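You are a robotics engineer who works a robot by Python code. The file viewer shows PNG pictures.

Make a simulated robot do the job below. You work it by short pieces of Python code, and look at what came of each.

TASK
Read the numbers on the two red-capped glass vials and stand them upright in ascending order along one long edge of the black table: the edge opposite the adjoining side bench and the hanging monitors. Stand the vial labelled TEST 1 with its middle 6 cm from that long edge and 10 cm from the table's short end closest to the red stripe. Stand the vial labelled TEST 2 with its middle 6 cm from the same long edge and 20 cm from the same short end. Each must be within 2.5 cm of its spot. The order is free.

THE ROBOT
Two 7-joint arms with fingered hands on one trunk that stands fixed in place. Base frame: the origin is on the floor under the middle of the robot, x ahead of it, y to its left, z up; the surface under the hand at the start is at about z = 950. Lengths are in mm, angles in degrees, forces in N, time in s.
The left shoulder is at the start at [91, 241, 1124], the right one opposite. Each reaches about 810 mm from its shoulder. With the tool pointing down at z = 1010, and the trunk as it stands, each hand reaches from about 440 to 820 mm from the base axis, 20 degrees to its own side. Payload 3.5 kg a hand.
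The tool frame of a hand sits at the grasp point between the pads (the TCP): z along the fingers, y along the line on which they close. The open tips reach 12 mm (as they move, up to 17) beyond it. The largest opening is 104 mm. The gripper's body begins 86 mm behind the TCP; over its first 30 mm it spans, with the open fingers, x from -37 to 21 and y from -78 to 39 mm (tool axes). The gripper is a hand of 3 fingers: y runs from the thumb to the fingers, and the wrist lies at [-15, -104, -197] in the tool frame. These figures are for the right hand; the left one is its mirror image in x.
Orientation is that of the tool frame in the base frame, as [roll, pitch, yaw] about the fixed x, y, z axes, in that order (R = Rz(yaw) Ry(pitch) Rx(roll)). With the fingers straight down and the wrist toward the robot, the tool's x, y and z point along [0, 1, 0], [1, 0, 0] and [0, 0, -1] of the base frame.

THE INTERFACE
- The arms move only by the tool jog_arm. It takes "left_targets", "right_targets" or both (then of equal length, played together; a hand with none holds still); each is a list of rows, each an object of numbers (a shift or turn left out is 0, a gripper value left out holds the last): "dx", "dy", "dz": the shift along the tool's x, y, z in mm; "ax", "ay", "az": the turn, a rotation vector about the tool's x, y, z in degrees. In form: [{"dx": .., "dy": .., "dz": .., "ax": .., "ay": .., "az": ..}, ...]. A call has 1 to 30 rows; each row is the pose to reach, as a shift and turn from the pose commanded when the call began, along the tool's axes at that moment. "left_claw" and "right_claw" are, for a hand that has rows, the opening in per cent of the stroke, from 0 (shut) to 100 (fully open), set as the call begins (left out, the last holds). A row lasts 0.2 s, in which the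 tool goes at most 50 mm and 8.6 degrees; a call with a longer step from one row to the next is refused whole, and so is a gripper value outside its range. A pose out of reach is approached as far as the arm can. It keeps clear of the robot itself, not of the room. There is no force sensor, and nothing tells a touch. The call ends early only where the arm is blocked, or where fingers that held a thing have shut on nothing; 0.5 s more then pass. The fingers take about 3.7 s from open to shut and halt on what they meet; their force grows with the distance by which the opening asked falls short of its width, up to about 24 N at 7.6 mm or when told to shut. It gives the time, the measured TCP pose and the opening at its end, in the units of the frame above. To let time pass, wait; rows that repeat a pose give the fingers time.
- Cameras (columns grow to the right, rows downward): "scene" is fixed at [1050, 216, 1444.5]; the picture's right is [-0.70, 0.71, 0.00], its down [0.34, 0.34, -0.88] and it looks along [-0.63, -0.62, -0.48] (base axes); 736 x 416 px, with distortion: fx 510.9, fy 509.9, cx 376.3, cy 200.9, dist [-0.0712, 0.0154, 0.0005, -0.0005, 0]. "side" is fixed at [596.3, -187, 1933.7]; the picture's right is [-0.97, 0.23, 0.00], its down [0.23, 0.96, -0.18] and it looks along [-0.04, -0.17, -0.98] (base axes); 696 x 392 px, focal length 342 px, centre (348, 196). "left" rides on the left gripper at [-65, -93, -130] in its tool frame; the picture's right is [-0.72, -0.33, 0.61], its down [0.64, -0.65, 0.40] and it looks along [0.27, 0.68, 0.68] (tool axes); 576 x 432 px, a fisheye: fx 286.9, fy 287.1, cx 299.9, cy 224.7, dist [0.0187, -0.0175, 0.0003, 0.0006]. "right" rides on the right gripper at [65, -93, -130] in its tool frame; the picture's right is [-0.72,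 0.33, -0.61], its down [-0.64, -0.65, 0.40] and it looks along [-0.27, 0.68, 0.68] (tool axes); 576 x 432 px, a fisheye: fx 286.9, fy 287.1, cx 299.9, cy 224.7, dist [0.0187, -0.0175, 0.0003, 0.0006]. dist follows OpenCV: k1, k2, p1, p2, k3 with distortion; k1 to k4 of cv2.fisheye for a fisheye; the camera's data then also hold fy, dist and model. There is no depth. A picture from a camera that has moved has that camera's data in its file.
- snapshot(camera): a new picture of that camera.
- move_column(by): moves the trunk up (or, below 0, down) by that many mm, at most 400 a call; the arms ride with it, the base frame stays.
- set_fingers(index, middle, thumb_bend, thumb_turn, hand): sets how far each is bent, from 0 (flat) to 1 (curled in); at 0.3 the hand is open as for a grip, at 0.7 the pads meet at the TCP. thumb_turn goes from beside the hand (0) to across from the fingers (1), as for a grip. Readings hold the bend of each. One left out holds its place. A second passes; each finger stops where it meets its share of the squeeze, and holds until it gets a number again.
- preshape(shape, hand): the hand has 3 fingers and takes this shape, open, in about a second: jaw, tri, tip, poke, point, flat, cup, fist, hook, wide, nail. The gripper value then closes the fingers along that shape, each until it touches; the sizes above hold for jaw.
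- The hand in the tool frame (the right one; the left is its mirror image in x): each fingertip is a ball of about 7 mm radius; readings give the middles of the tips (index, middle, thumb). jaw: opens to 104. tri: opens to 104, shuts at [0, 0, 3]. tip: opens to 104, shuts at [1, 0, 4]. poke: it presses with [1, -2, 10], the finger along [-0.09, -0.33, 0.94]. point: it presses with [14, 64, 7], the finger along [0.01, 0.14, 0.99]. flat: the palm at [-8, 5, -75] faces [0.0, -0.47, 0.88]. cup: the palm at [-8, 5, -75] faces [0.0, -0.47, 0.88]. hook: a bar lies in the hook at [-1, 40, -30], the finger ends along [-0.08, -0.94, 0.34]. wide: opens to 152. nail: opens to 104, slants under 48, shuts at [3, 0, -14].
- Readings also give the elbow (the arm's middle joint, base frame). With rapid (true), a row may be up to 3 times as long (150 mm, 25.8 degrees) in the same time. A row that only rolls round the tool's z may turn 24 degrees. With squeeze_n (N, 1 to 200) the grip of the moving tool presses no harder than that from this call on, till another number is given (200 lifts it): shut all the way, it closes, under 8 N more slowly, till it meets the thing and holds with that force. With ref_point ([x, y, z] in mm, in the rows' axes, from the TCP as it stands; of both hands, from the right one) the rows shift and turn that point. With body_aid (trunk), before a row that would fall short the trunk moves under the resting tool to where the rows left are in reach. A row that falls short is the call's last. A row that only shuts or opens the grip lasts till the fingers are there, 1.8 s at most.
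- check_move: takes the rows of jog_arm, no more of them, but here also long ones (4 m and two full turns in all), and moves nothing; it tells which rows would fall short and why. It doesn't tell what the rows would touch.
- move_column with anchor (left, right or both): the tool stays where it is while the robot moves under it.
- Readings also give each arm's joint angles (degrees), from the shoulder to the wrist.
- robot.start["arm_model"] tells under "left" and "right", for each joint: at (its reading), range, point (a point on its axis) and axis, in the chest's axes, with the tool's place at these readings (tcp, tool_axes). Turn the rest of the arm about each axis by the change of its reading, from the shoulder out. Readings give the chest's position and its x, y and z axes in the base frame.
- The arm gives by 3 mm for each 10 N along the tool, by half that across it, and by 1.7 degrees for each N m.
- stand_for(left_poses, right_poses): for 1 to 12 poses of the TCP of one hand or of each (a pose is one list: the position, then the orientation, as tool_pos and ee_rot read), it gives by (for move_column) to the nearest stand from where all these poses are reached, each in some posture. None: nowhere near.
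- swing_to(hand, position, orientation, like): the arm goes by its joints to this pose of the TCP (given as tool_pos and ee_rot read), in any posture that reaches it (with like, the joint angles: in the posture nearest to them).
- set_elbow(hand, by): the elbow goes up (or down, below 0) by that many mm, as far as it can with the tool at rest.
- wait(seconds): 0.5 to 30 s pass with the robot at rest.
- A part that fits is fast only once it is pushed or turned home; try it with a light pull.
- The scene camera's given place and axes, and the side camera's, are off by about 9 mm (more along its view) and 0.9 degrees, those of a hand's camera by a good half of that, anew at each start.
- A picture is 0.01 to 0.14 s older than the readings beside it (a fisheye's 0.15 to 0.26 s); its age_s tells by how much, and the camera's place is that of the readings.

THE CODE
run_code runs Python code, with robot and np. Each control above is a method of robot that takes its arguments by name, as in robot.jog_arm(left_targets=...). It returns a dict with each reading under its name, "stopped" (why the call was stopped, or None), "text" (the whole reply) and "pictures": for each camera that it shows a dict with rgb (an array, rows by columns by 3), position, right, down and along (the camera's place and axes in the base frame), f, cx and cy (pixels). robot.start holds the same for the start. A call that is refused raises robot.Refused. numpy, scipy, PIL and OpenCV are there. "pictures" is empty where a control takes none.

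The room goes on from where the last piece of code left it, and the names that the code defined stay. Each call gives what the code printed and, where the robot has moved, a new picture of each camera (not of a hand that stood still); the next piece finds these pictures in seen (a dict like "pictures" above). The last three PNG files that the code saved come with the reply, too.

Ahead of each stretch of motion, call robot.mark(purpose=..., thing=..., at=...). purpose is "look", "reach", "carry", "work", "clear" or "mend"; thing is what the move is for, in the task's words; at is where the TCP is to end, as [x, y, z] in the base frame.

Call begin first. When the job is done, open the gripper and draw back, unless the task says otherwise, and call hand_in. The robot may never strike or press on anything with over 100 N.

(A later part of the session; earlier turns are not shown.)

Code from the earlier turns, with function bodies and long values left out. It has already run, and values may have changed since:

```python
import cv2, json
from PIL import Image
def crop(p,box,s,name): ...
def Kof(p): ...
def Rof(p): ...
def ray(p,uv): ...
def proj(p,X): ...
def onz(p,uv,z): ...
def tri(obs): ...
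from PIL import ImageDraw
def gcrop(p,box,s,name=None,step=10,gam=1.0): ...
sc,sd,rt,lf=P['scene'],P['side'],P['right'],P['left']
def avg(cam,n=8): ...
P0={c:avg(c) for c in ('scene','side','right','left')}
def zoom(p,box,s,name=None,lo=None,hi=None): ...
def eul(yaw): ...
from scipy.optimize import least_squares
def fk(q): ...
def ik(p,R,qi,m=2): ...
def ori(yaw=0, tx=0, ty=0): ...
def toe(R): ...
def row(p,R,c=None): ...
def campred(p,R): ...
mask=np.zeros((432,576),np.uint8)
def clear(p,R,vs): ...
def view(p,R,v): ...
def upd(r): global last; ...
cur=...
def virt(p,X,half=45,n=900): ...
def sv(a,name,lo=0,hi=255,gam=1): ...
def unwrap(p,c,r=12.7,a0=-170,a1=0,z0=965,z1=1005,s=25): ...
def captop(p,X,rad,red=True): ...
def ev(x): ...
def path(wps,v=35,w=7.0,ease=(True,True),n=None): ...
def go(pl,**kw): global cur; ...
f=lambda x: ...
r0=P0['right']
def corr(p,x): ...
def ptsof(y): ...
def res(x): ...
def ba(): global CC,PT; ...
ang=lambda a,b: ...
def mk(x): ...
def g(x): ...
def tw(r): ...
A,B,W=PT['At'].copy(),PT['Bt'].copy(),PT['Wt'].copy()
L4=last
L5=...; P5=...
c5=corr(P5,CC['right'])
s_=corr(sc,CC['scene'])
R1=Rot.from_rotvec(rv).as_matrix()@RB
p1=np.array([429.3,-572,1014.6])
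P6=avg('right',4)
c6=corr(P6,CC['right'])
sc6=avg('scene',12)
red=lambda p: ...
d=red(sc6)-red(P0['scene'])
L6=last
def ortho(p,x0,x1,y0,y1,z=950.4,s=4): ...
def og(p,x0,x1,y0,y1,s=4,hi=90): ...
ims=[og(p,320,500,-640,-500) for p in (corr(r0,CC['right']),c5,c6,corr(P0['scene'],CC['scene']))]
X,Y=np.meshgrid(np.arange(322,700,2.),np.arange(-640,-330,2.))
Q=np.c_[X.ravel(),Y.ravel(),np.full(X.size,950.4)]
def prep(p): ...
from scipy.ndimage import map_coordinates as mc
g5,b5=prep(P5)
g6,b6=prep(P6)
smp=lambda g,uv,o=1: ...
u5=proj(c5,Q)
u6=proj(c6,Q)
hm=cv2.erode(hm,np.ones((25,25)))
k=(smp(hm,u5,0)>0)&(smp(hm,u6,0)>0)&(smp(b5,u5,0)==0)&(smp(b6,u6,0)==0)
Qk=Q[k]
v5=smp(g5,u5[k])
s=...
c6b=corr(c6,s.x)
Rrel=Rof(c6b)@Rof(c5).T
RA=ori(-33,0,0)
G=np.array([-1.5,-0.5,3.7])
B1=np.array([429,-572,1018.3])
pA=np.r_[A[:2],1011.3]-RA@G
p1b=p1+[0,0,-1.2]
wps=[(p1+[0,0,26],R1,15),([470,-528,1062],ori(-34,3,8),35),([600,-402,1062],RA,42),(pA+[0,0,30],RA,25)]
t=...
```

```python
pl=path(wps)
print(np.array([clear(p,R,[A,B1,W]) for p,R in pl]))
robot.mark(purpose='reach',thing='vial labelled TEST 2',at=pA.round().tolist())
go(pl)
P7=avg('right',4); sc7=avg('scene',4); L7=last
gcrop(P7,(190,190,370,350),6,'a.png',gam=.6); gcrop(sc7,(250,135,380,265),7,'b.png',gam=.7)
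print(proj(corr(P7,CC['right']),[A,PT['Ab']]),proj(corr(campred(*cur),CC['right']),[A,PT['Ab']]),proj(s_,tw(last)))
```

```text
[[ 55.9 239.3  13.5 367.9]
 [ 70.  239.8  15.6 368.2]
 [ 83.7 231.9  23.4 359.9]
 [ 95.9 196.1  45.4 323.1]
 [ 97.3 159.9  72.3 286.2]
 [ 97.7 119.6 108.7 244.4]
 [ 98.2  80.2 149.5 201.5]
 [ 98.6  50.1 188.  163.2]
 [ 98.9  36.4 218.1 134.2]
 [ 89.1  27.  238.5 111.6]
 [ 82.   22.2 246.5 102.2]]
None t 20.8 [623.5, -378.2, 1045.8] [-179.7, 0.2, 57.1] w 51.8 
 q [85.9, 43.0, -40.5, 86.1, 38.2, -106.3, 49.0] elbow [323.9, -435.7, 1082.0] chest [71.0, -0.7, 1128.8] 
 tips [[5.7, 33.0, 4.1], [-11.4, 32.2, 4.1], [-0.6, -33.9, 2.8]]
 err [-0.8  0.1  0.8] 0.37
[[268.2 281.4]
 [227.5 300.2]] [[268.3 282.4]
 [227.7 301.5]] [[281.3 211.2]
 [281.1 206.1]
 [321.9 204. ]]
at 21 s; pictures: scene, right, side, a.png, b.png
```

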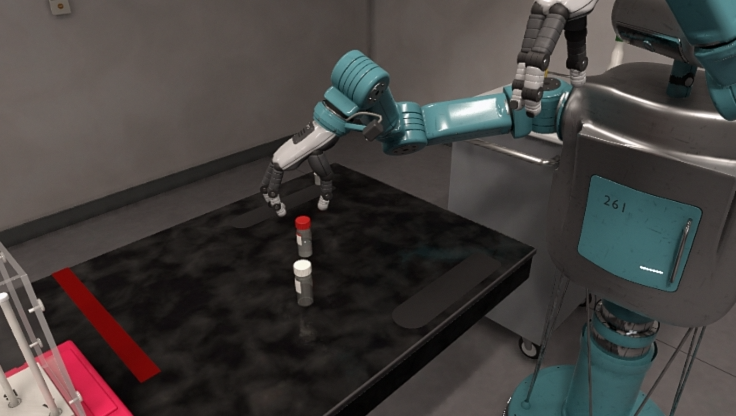

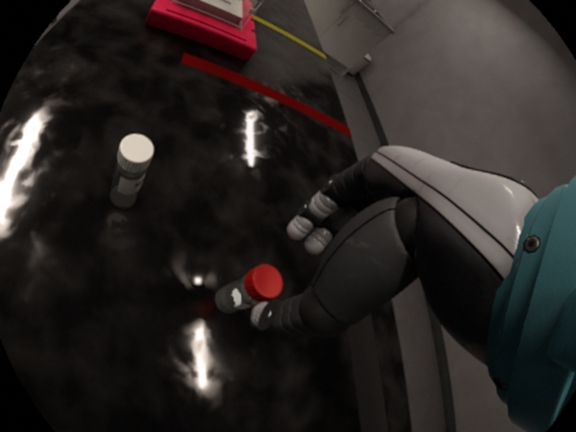

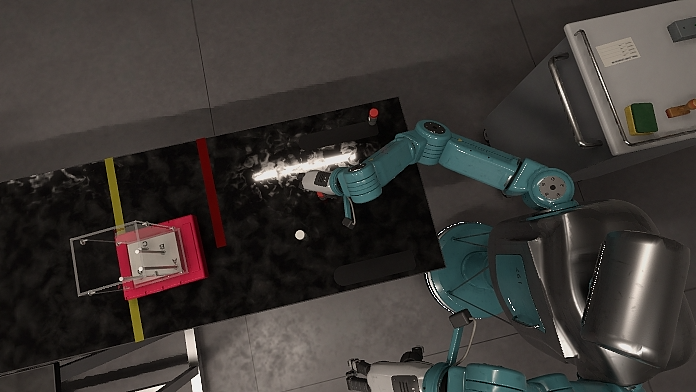

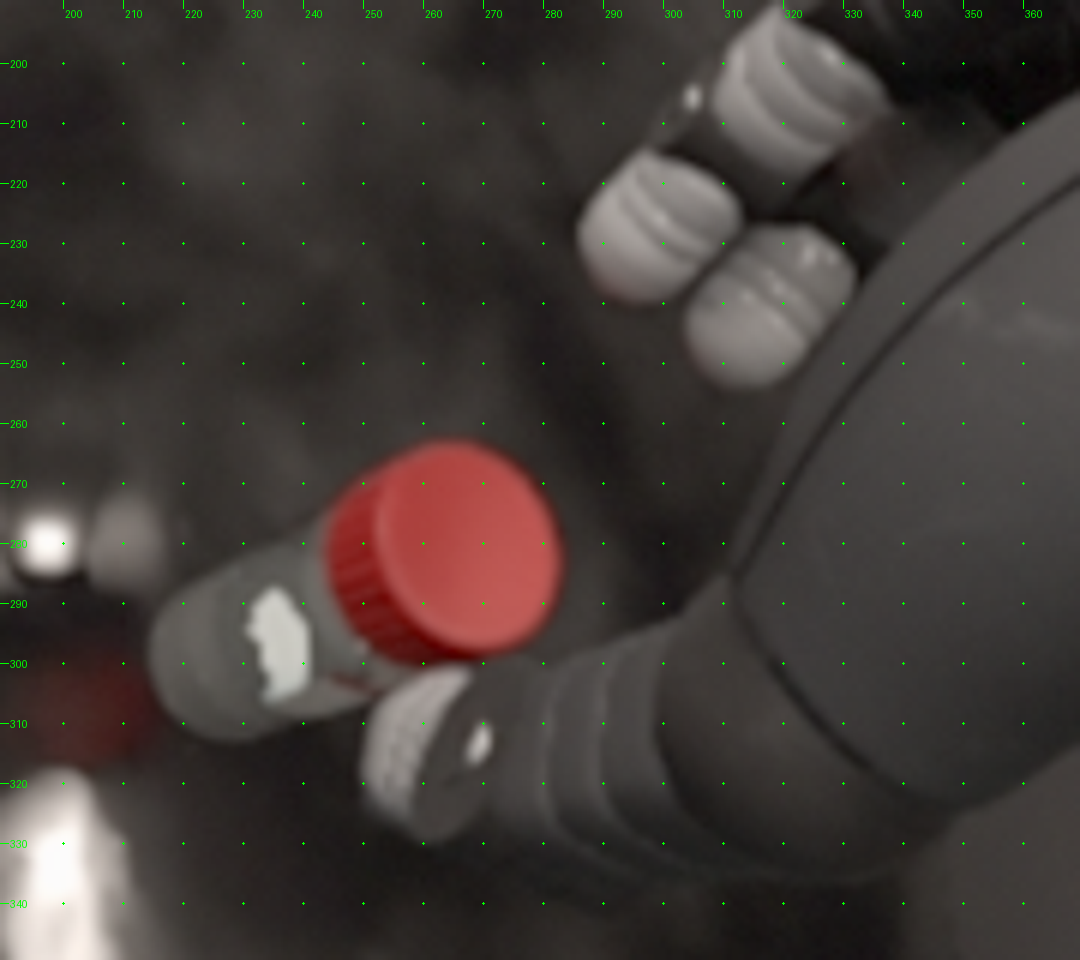

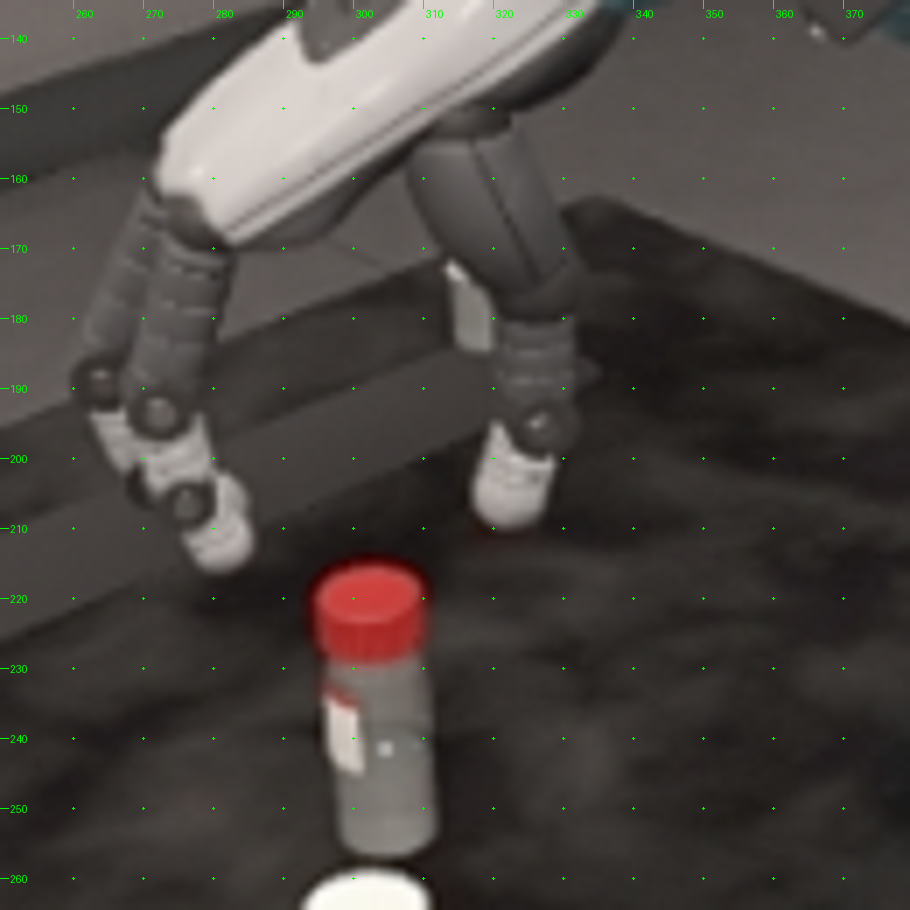

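```python
pA=pA+[0.6,0,0]
robot.mark(purpose='reach',thing='vial labelled TEST 2',at=pA.round().tolist())
go(path([(pA,RA)],v=15),right_claw=38)
go([(pA,RA)],right_claw=0,squeeze_n=10)
P8=avg('right',4); sc8=avg('scene',4); L8=last; print(tw(last))
gcrop(P8,(190,190,370,350),6,'a.png',gam=.6); gcrop(sc8,(250,135,380,265),7,'b.png',gam=.7)
```

```text
None t 22.0 [625.0, -377.6, 1014.7] [-179.8, 0.2, 57.3] w 39.6 
 q [81.5, 44.0, -40.3, 88.1, 37.5, -103.5, 50.7] elbow [313.9, -435.4, 1066.7] chest [71.0, -0.7, 1128.9] 
 tips [[7.1, 26.4, 4.1], [-11.4, 26.7, 3.8], [-0.2, -26.6, 2.8]]
 err [ 0.1  0.7 -0.3] 0.41
None t 23.8 [625.0, -377.6, 1014.5] [-179.8, 0.2, 57.3] w 17.7 
 q [81.5, 44.0, -40.3, 88.1, 37.5, -103.5, 50.7] elbow [313.9, -435.4, 1066.7] chest [71.0, -0.7, 1128.8] 
 tips [[6.2, 14.1, 4.1], [-11.3, 14.7, 4.2], [0.4, -17.7, 3.2]]
 err [ 0.1  0.7 -0.5] 0.41
[[ 640.2 -380.  1010.3]
 [ 631.2 -395.1 1010.3]
 [ 610.3 -367.7 1011.4]]
at 24 s; pictures: scene, right, side, a.png, b.png
```

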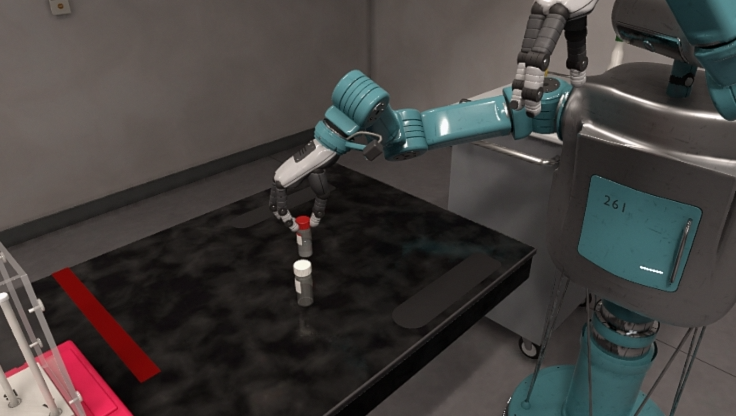

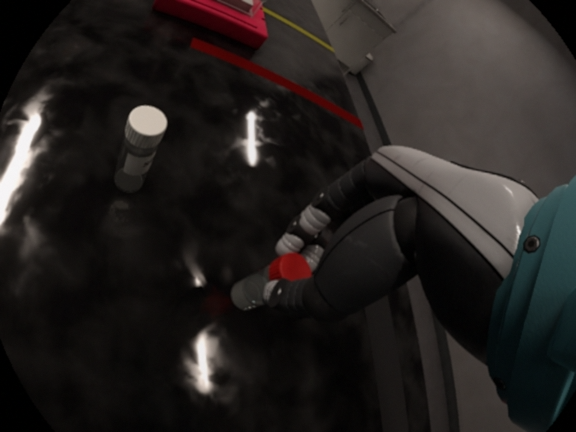

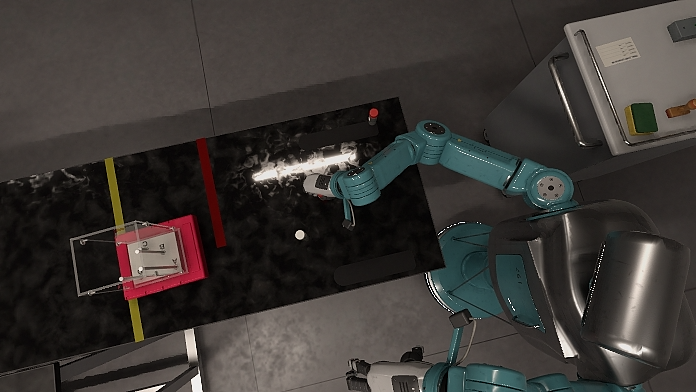

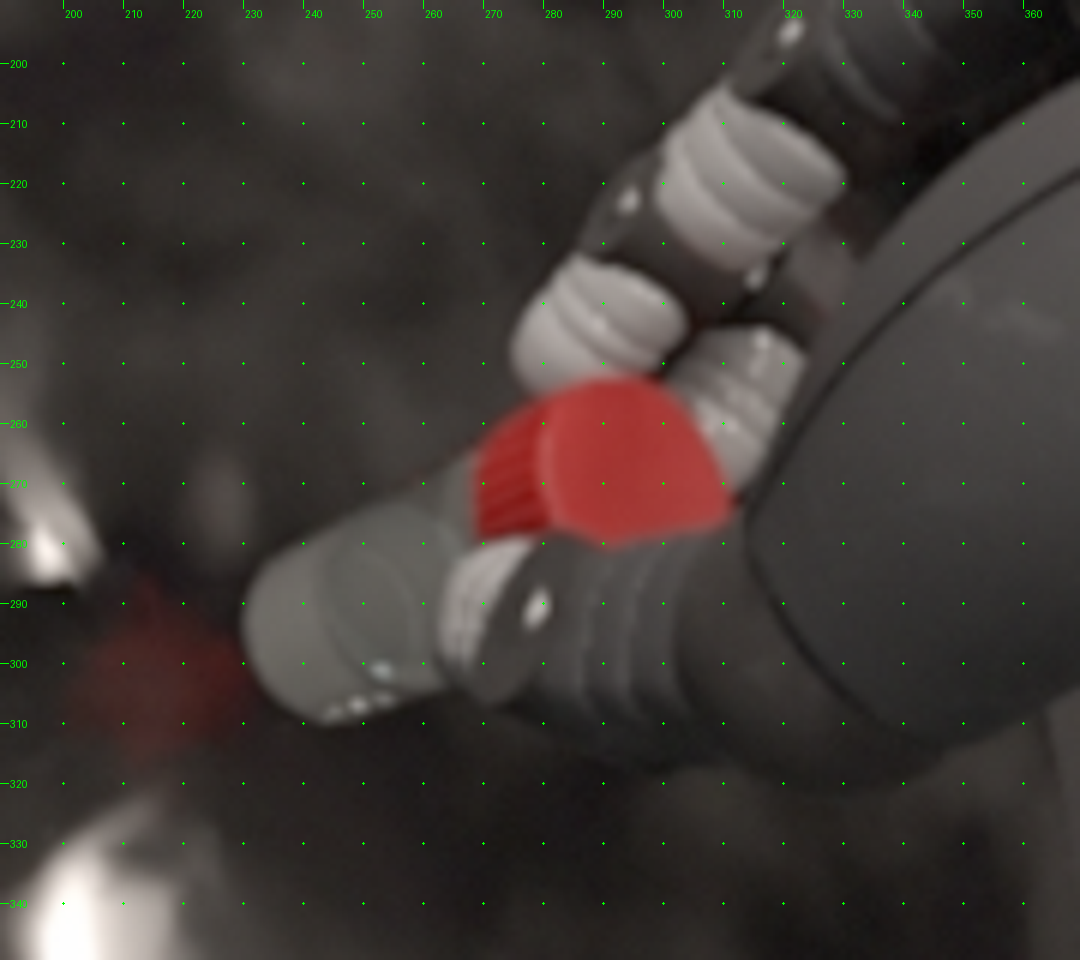

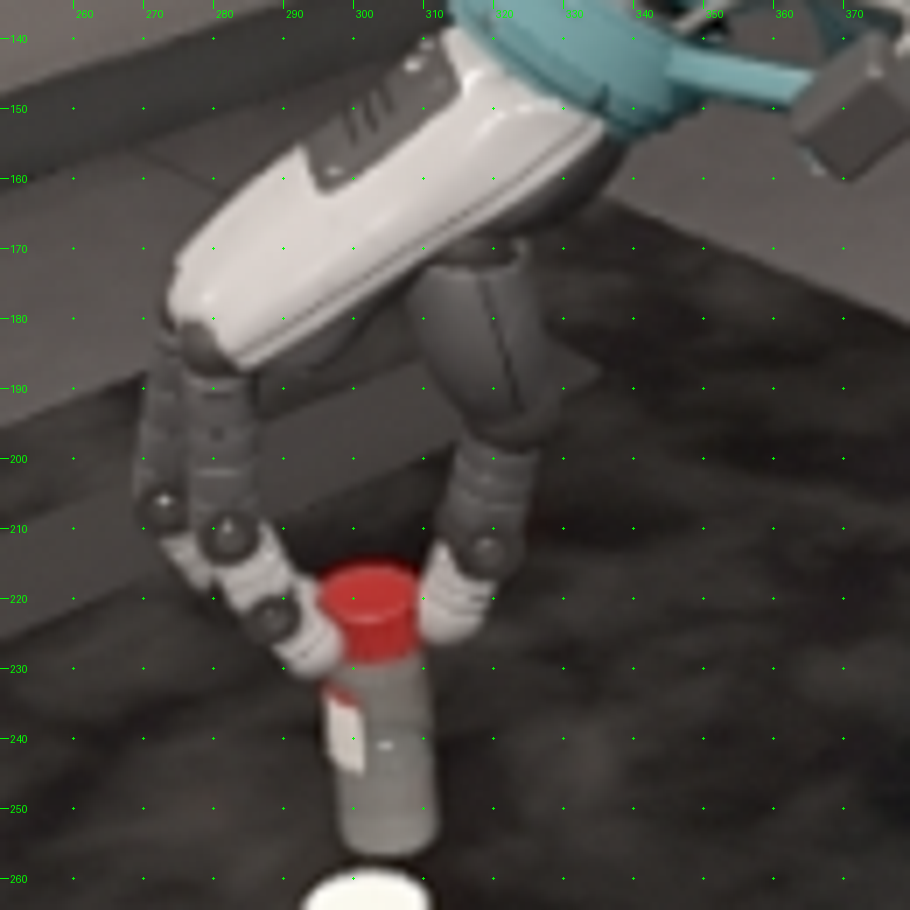

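```python
T2=np.array([528.5,-572.]); p2=np.r_[T2+(pA[:2]-A[:2]),pA[2]-1.2]
pl=path([(pA+[0,0,16],RA,12),([612,-415,1050],RA,30),([545,-545,1048],RA,38),(p2+[0,0,14],RA,22),(p2,RA,7)])
print(np.c_[[p for p,R in pl],[clear(p,R,[B1,W]) for p,R in pl]])
t=robot.check_move(right_targets=[row(p,R) for p,R in pl])['text']; print(t)
if 'every row' in t:
    robot.mark(purpose='carry',thing='vial labelled TEST 2',at=p2.round().tolist())
    go(pl)
    P9=avg('right',4); sc9=avg('scene',4)
    gcrop(P9,(190,190,370,350),6,'a.png',gam=.6); gcrop(sc9,(225,110,355,240),7,'b.png',gam=.7)
    print(proj(s_,[np.r_[T2,1018.3],np.r_[T2,950.4]]))
```

```text
[[ 624.9 -378.3 1020.4   57.4  236.4  100. ]
 [ 624.9 -378.4 1031.9   68.9  241.4  100.4]
 [ 617.3 -400.7 1046.9   83.9  224.9  125.6]
 [ 605.4 -430.2 1050.    87.   195.2  157.5]
 [ 588.7 -464.4 1049.8   86.8  159.3  195. ]
 [ 569.8 -500.  1049.3   86.3  121.7  223.3]
 [ 552.7 -531.1 1048.6   85.6   89.9  248.5]
 [ 540.5 -553.  1045.7   82.7   68.4  266.2]
 [ 531.3 -569.3 1031.8   68.8   50.8  274.6]
 [ 530.3 -571.  1022.6   59.6   48.8  272.1]
 [ 530.3 -571.  1016.1   53.1   47.3  269.3]
 [ 530.3 -571.  1013.8   50.8   46.2  268.3]]
every row is in reach
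right fingertips at the last pose, as now bent (base frame): [[545.0, -574.0, 1010.0], [537.0, -588.0, 1010.0], [515.0, -561.0, 1011.0]]
None t 26.7 [530.0, -571.0, 1016.1] [-179.8, 0.2, 57.3] w 18.4 
 q [66.1, 74.0, -27.5, 88.3, 56.3, -87.6, 34.1] elbow [182.7, -526.3, 1088.7] chest [71.1, -0.7, 1128.3] 
 tips [[6.2, 14.1, 4.1], [-10.0, 13.8, 2.5], [1.6, -17.8, 1.9]]
 err [-0.3  0.   2.3] 0.41
[[279.5 168.4]
 [282.4 198.2]]
at 27 s; pictures: scene, right, side, a.png, b.png
```

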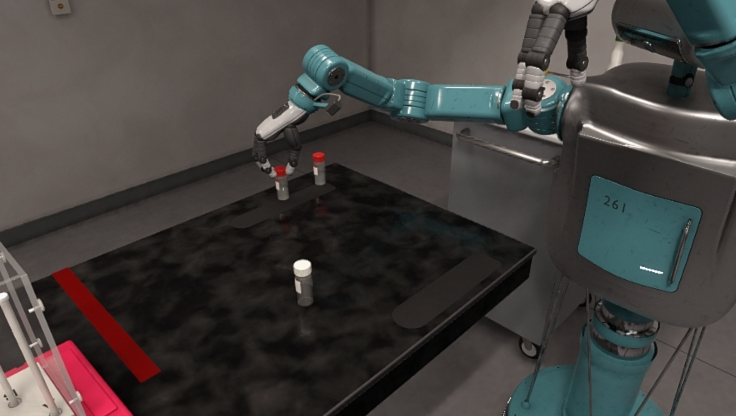

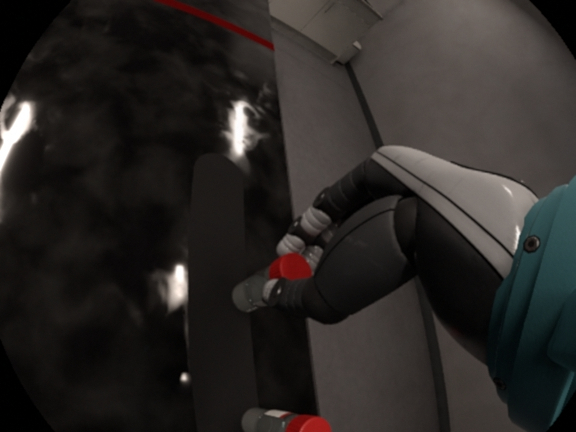

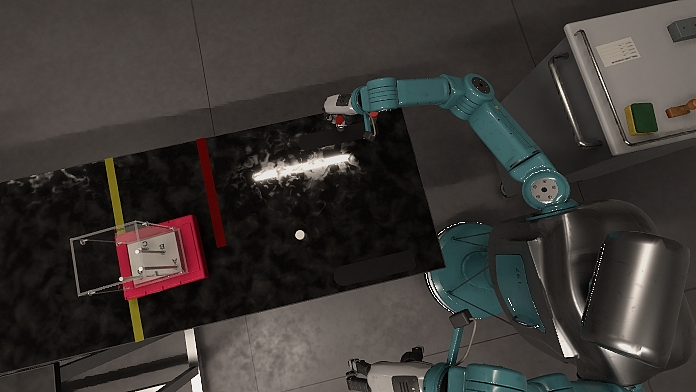

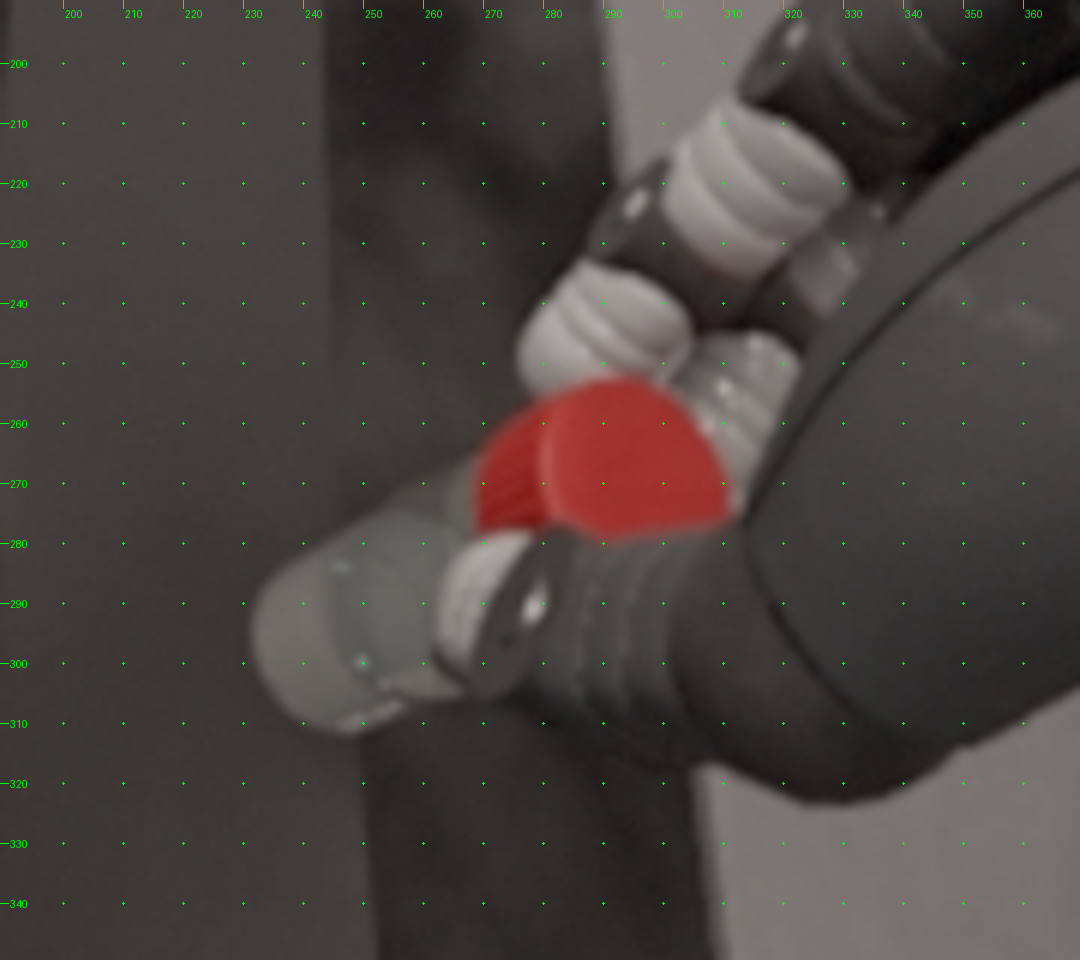

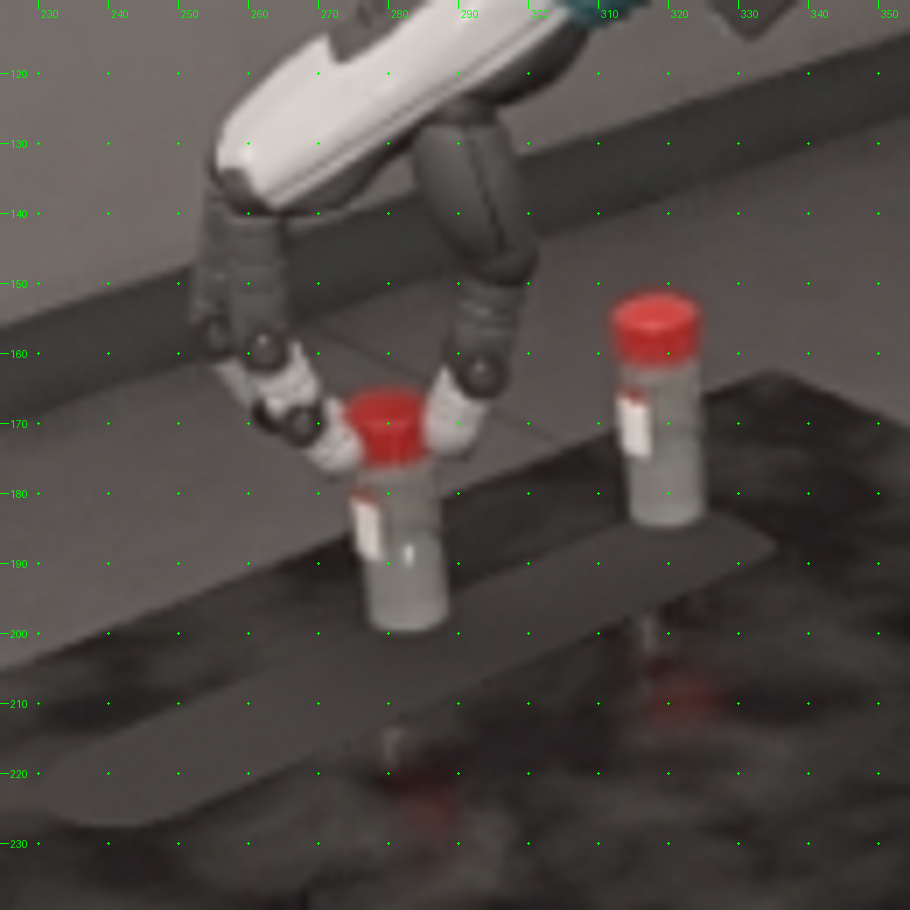

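```python
pe=p2+[0,0,150]
robot.mark(purpose='clear',thing='vial labelled TEST 2',at=pe.round().tolist())
go([(p2,RA)],right_claw=42)
if last['right_grip_width']>25:
    go(path([(p2+[0,0,24],RA,15),(pe,RA,42)]),right_claw=100)
    F={c:avg(c,4) for c in ('right','scene','side')}
    gcrop(F['right'],(130,220,310,400),6,'a.png',gam=.6); gcrop(F['scene'],(245,130,355,220),9,'b.png',gam=.7); gcrop(F['side'],(310,75,420,155),9,'c.png',gam=.7)
```

```text
None t 28.1 [530.0, -571.2, 1013.2] [-179.8, 0.2, 57.3] w 42.4 
 q [65.9, 74.0, -27.5, 88.4, 56.4, -87.5, 34.1] elbow [182.7, -526.3, 1088.7] chest [71.2, -0.7, 1128.3] 
 tips [[5.9, 29.6, 4.3], [-10.1, 30.0, 4.0], [-0.5, -28.8, 2.9]]
 err [-0.3 -0.2 -0.6] 0.41
None t 29.9 [529.4, -570.0, 1164.1] [-179.7, 0.2, 57.3] w 101.5 
 q [101.2, 59.2, -31.4, 70.5, 43.1, -109.4, 18.0] elbow [260.9, -492.6, 1149.5] chest [71.3, -0.8, 1128.2] 
 tips [[7.0, 57.5, 2.2], [-11.5, 57.8, 4.8], [-0.2, -58.5, 1.7]]
 err [-0.9  1.   0.3] 0.47
at 30 s; pictures: scene, right, side, a.png, b.png, c.png
```

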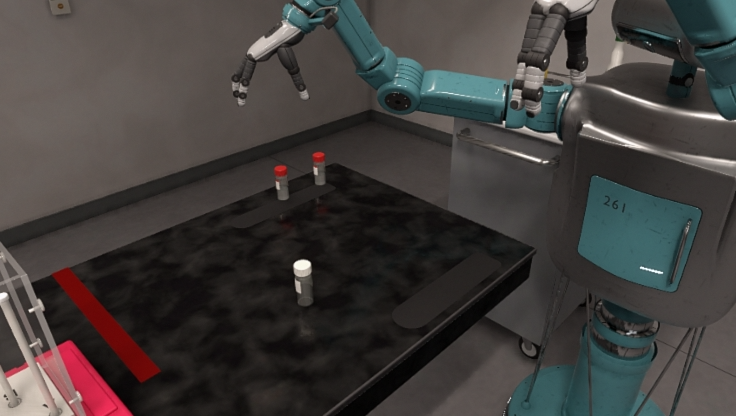

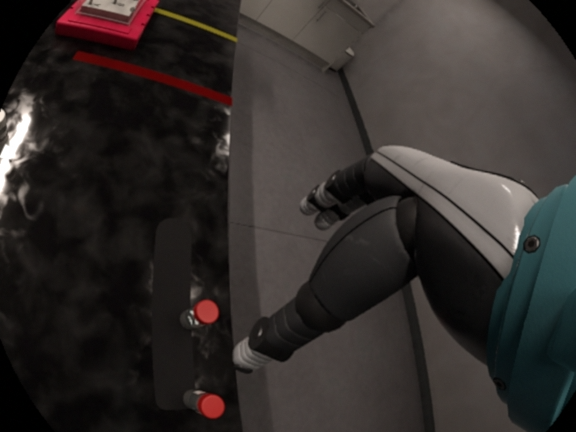

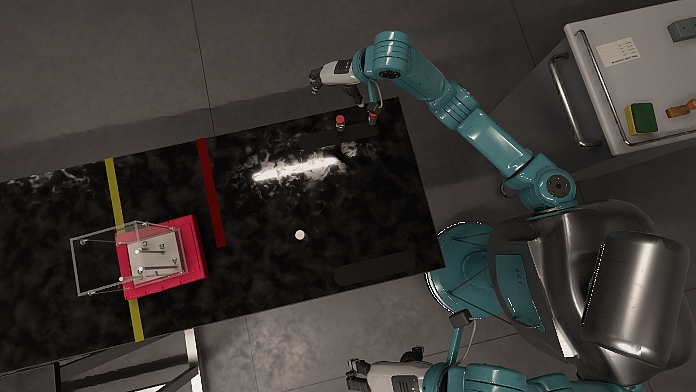

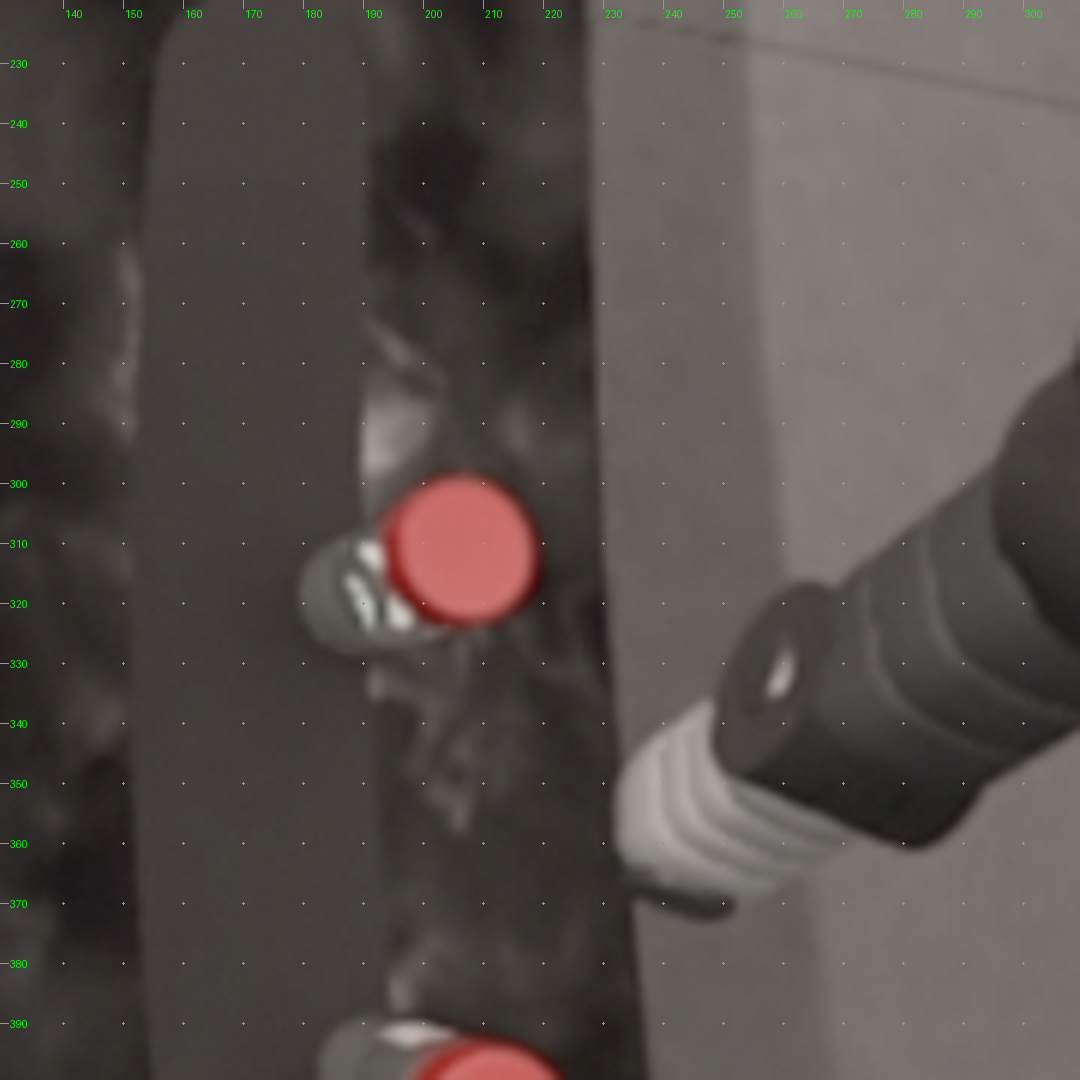

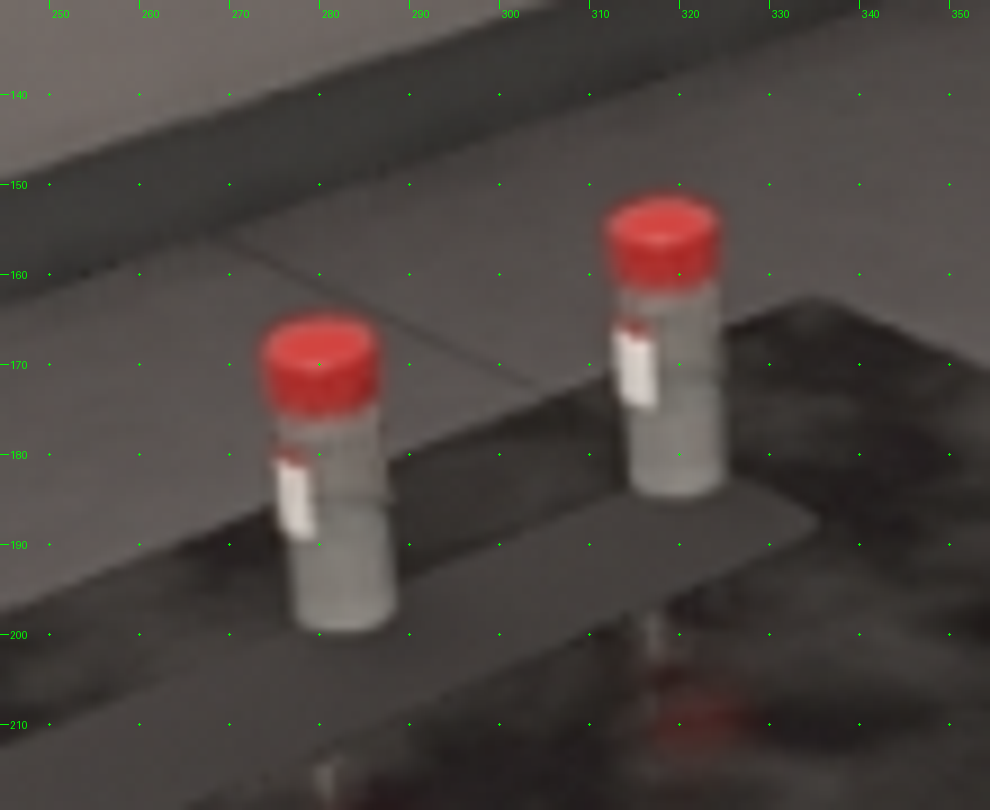

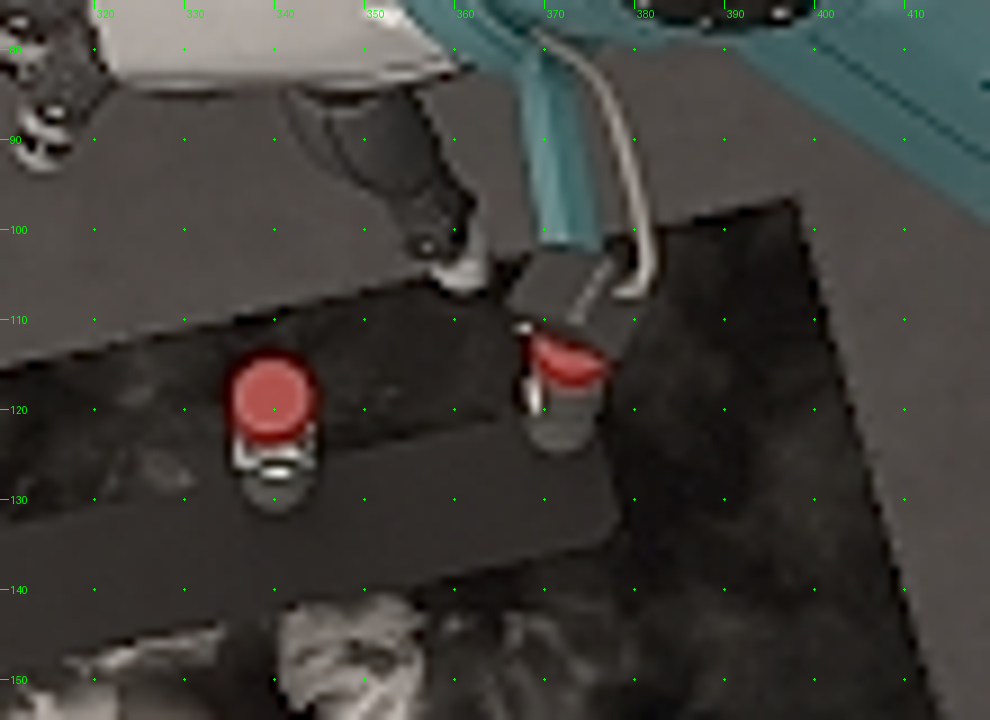

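```python
cf=corr(F['right'],CC['right']); sdc=corr(sd,CC['side'])
v2=tri([(cf,(207.3,311)),(s_,(280.2,167.8)),(sdc,(339.7,118.5))]); v1=tri([(cf,(211.5,405.5)),(s_,(318.2,154))])
for n,v in (('TEST 1',v1),('TEST 2',v2)): print(n,v,'from short end',round(v[0][0]-328.1),'from long edge',round(v[0][1]+633.5))
print(onz(cf,(230.5,318),950.4),onz(cf,(238,398),950.4))
```

```text
TEST 1 (array([ 430.2, -568.6, 1020.7]), [0.1, 0.1]) from short end 102 from long edge 65
TEST 2 (array([ 526.3, -573.1, 1019. ]), [1.1, 0.4, 1.3]) from short end 198 from long edge 60
[ 530.6 -631.   950.4] [ 423.6 -631.5  950.4]
at 30 s; pictures: none, as the robot has not moved
```

Request:
hand_in()

```text
Handed in.
```

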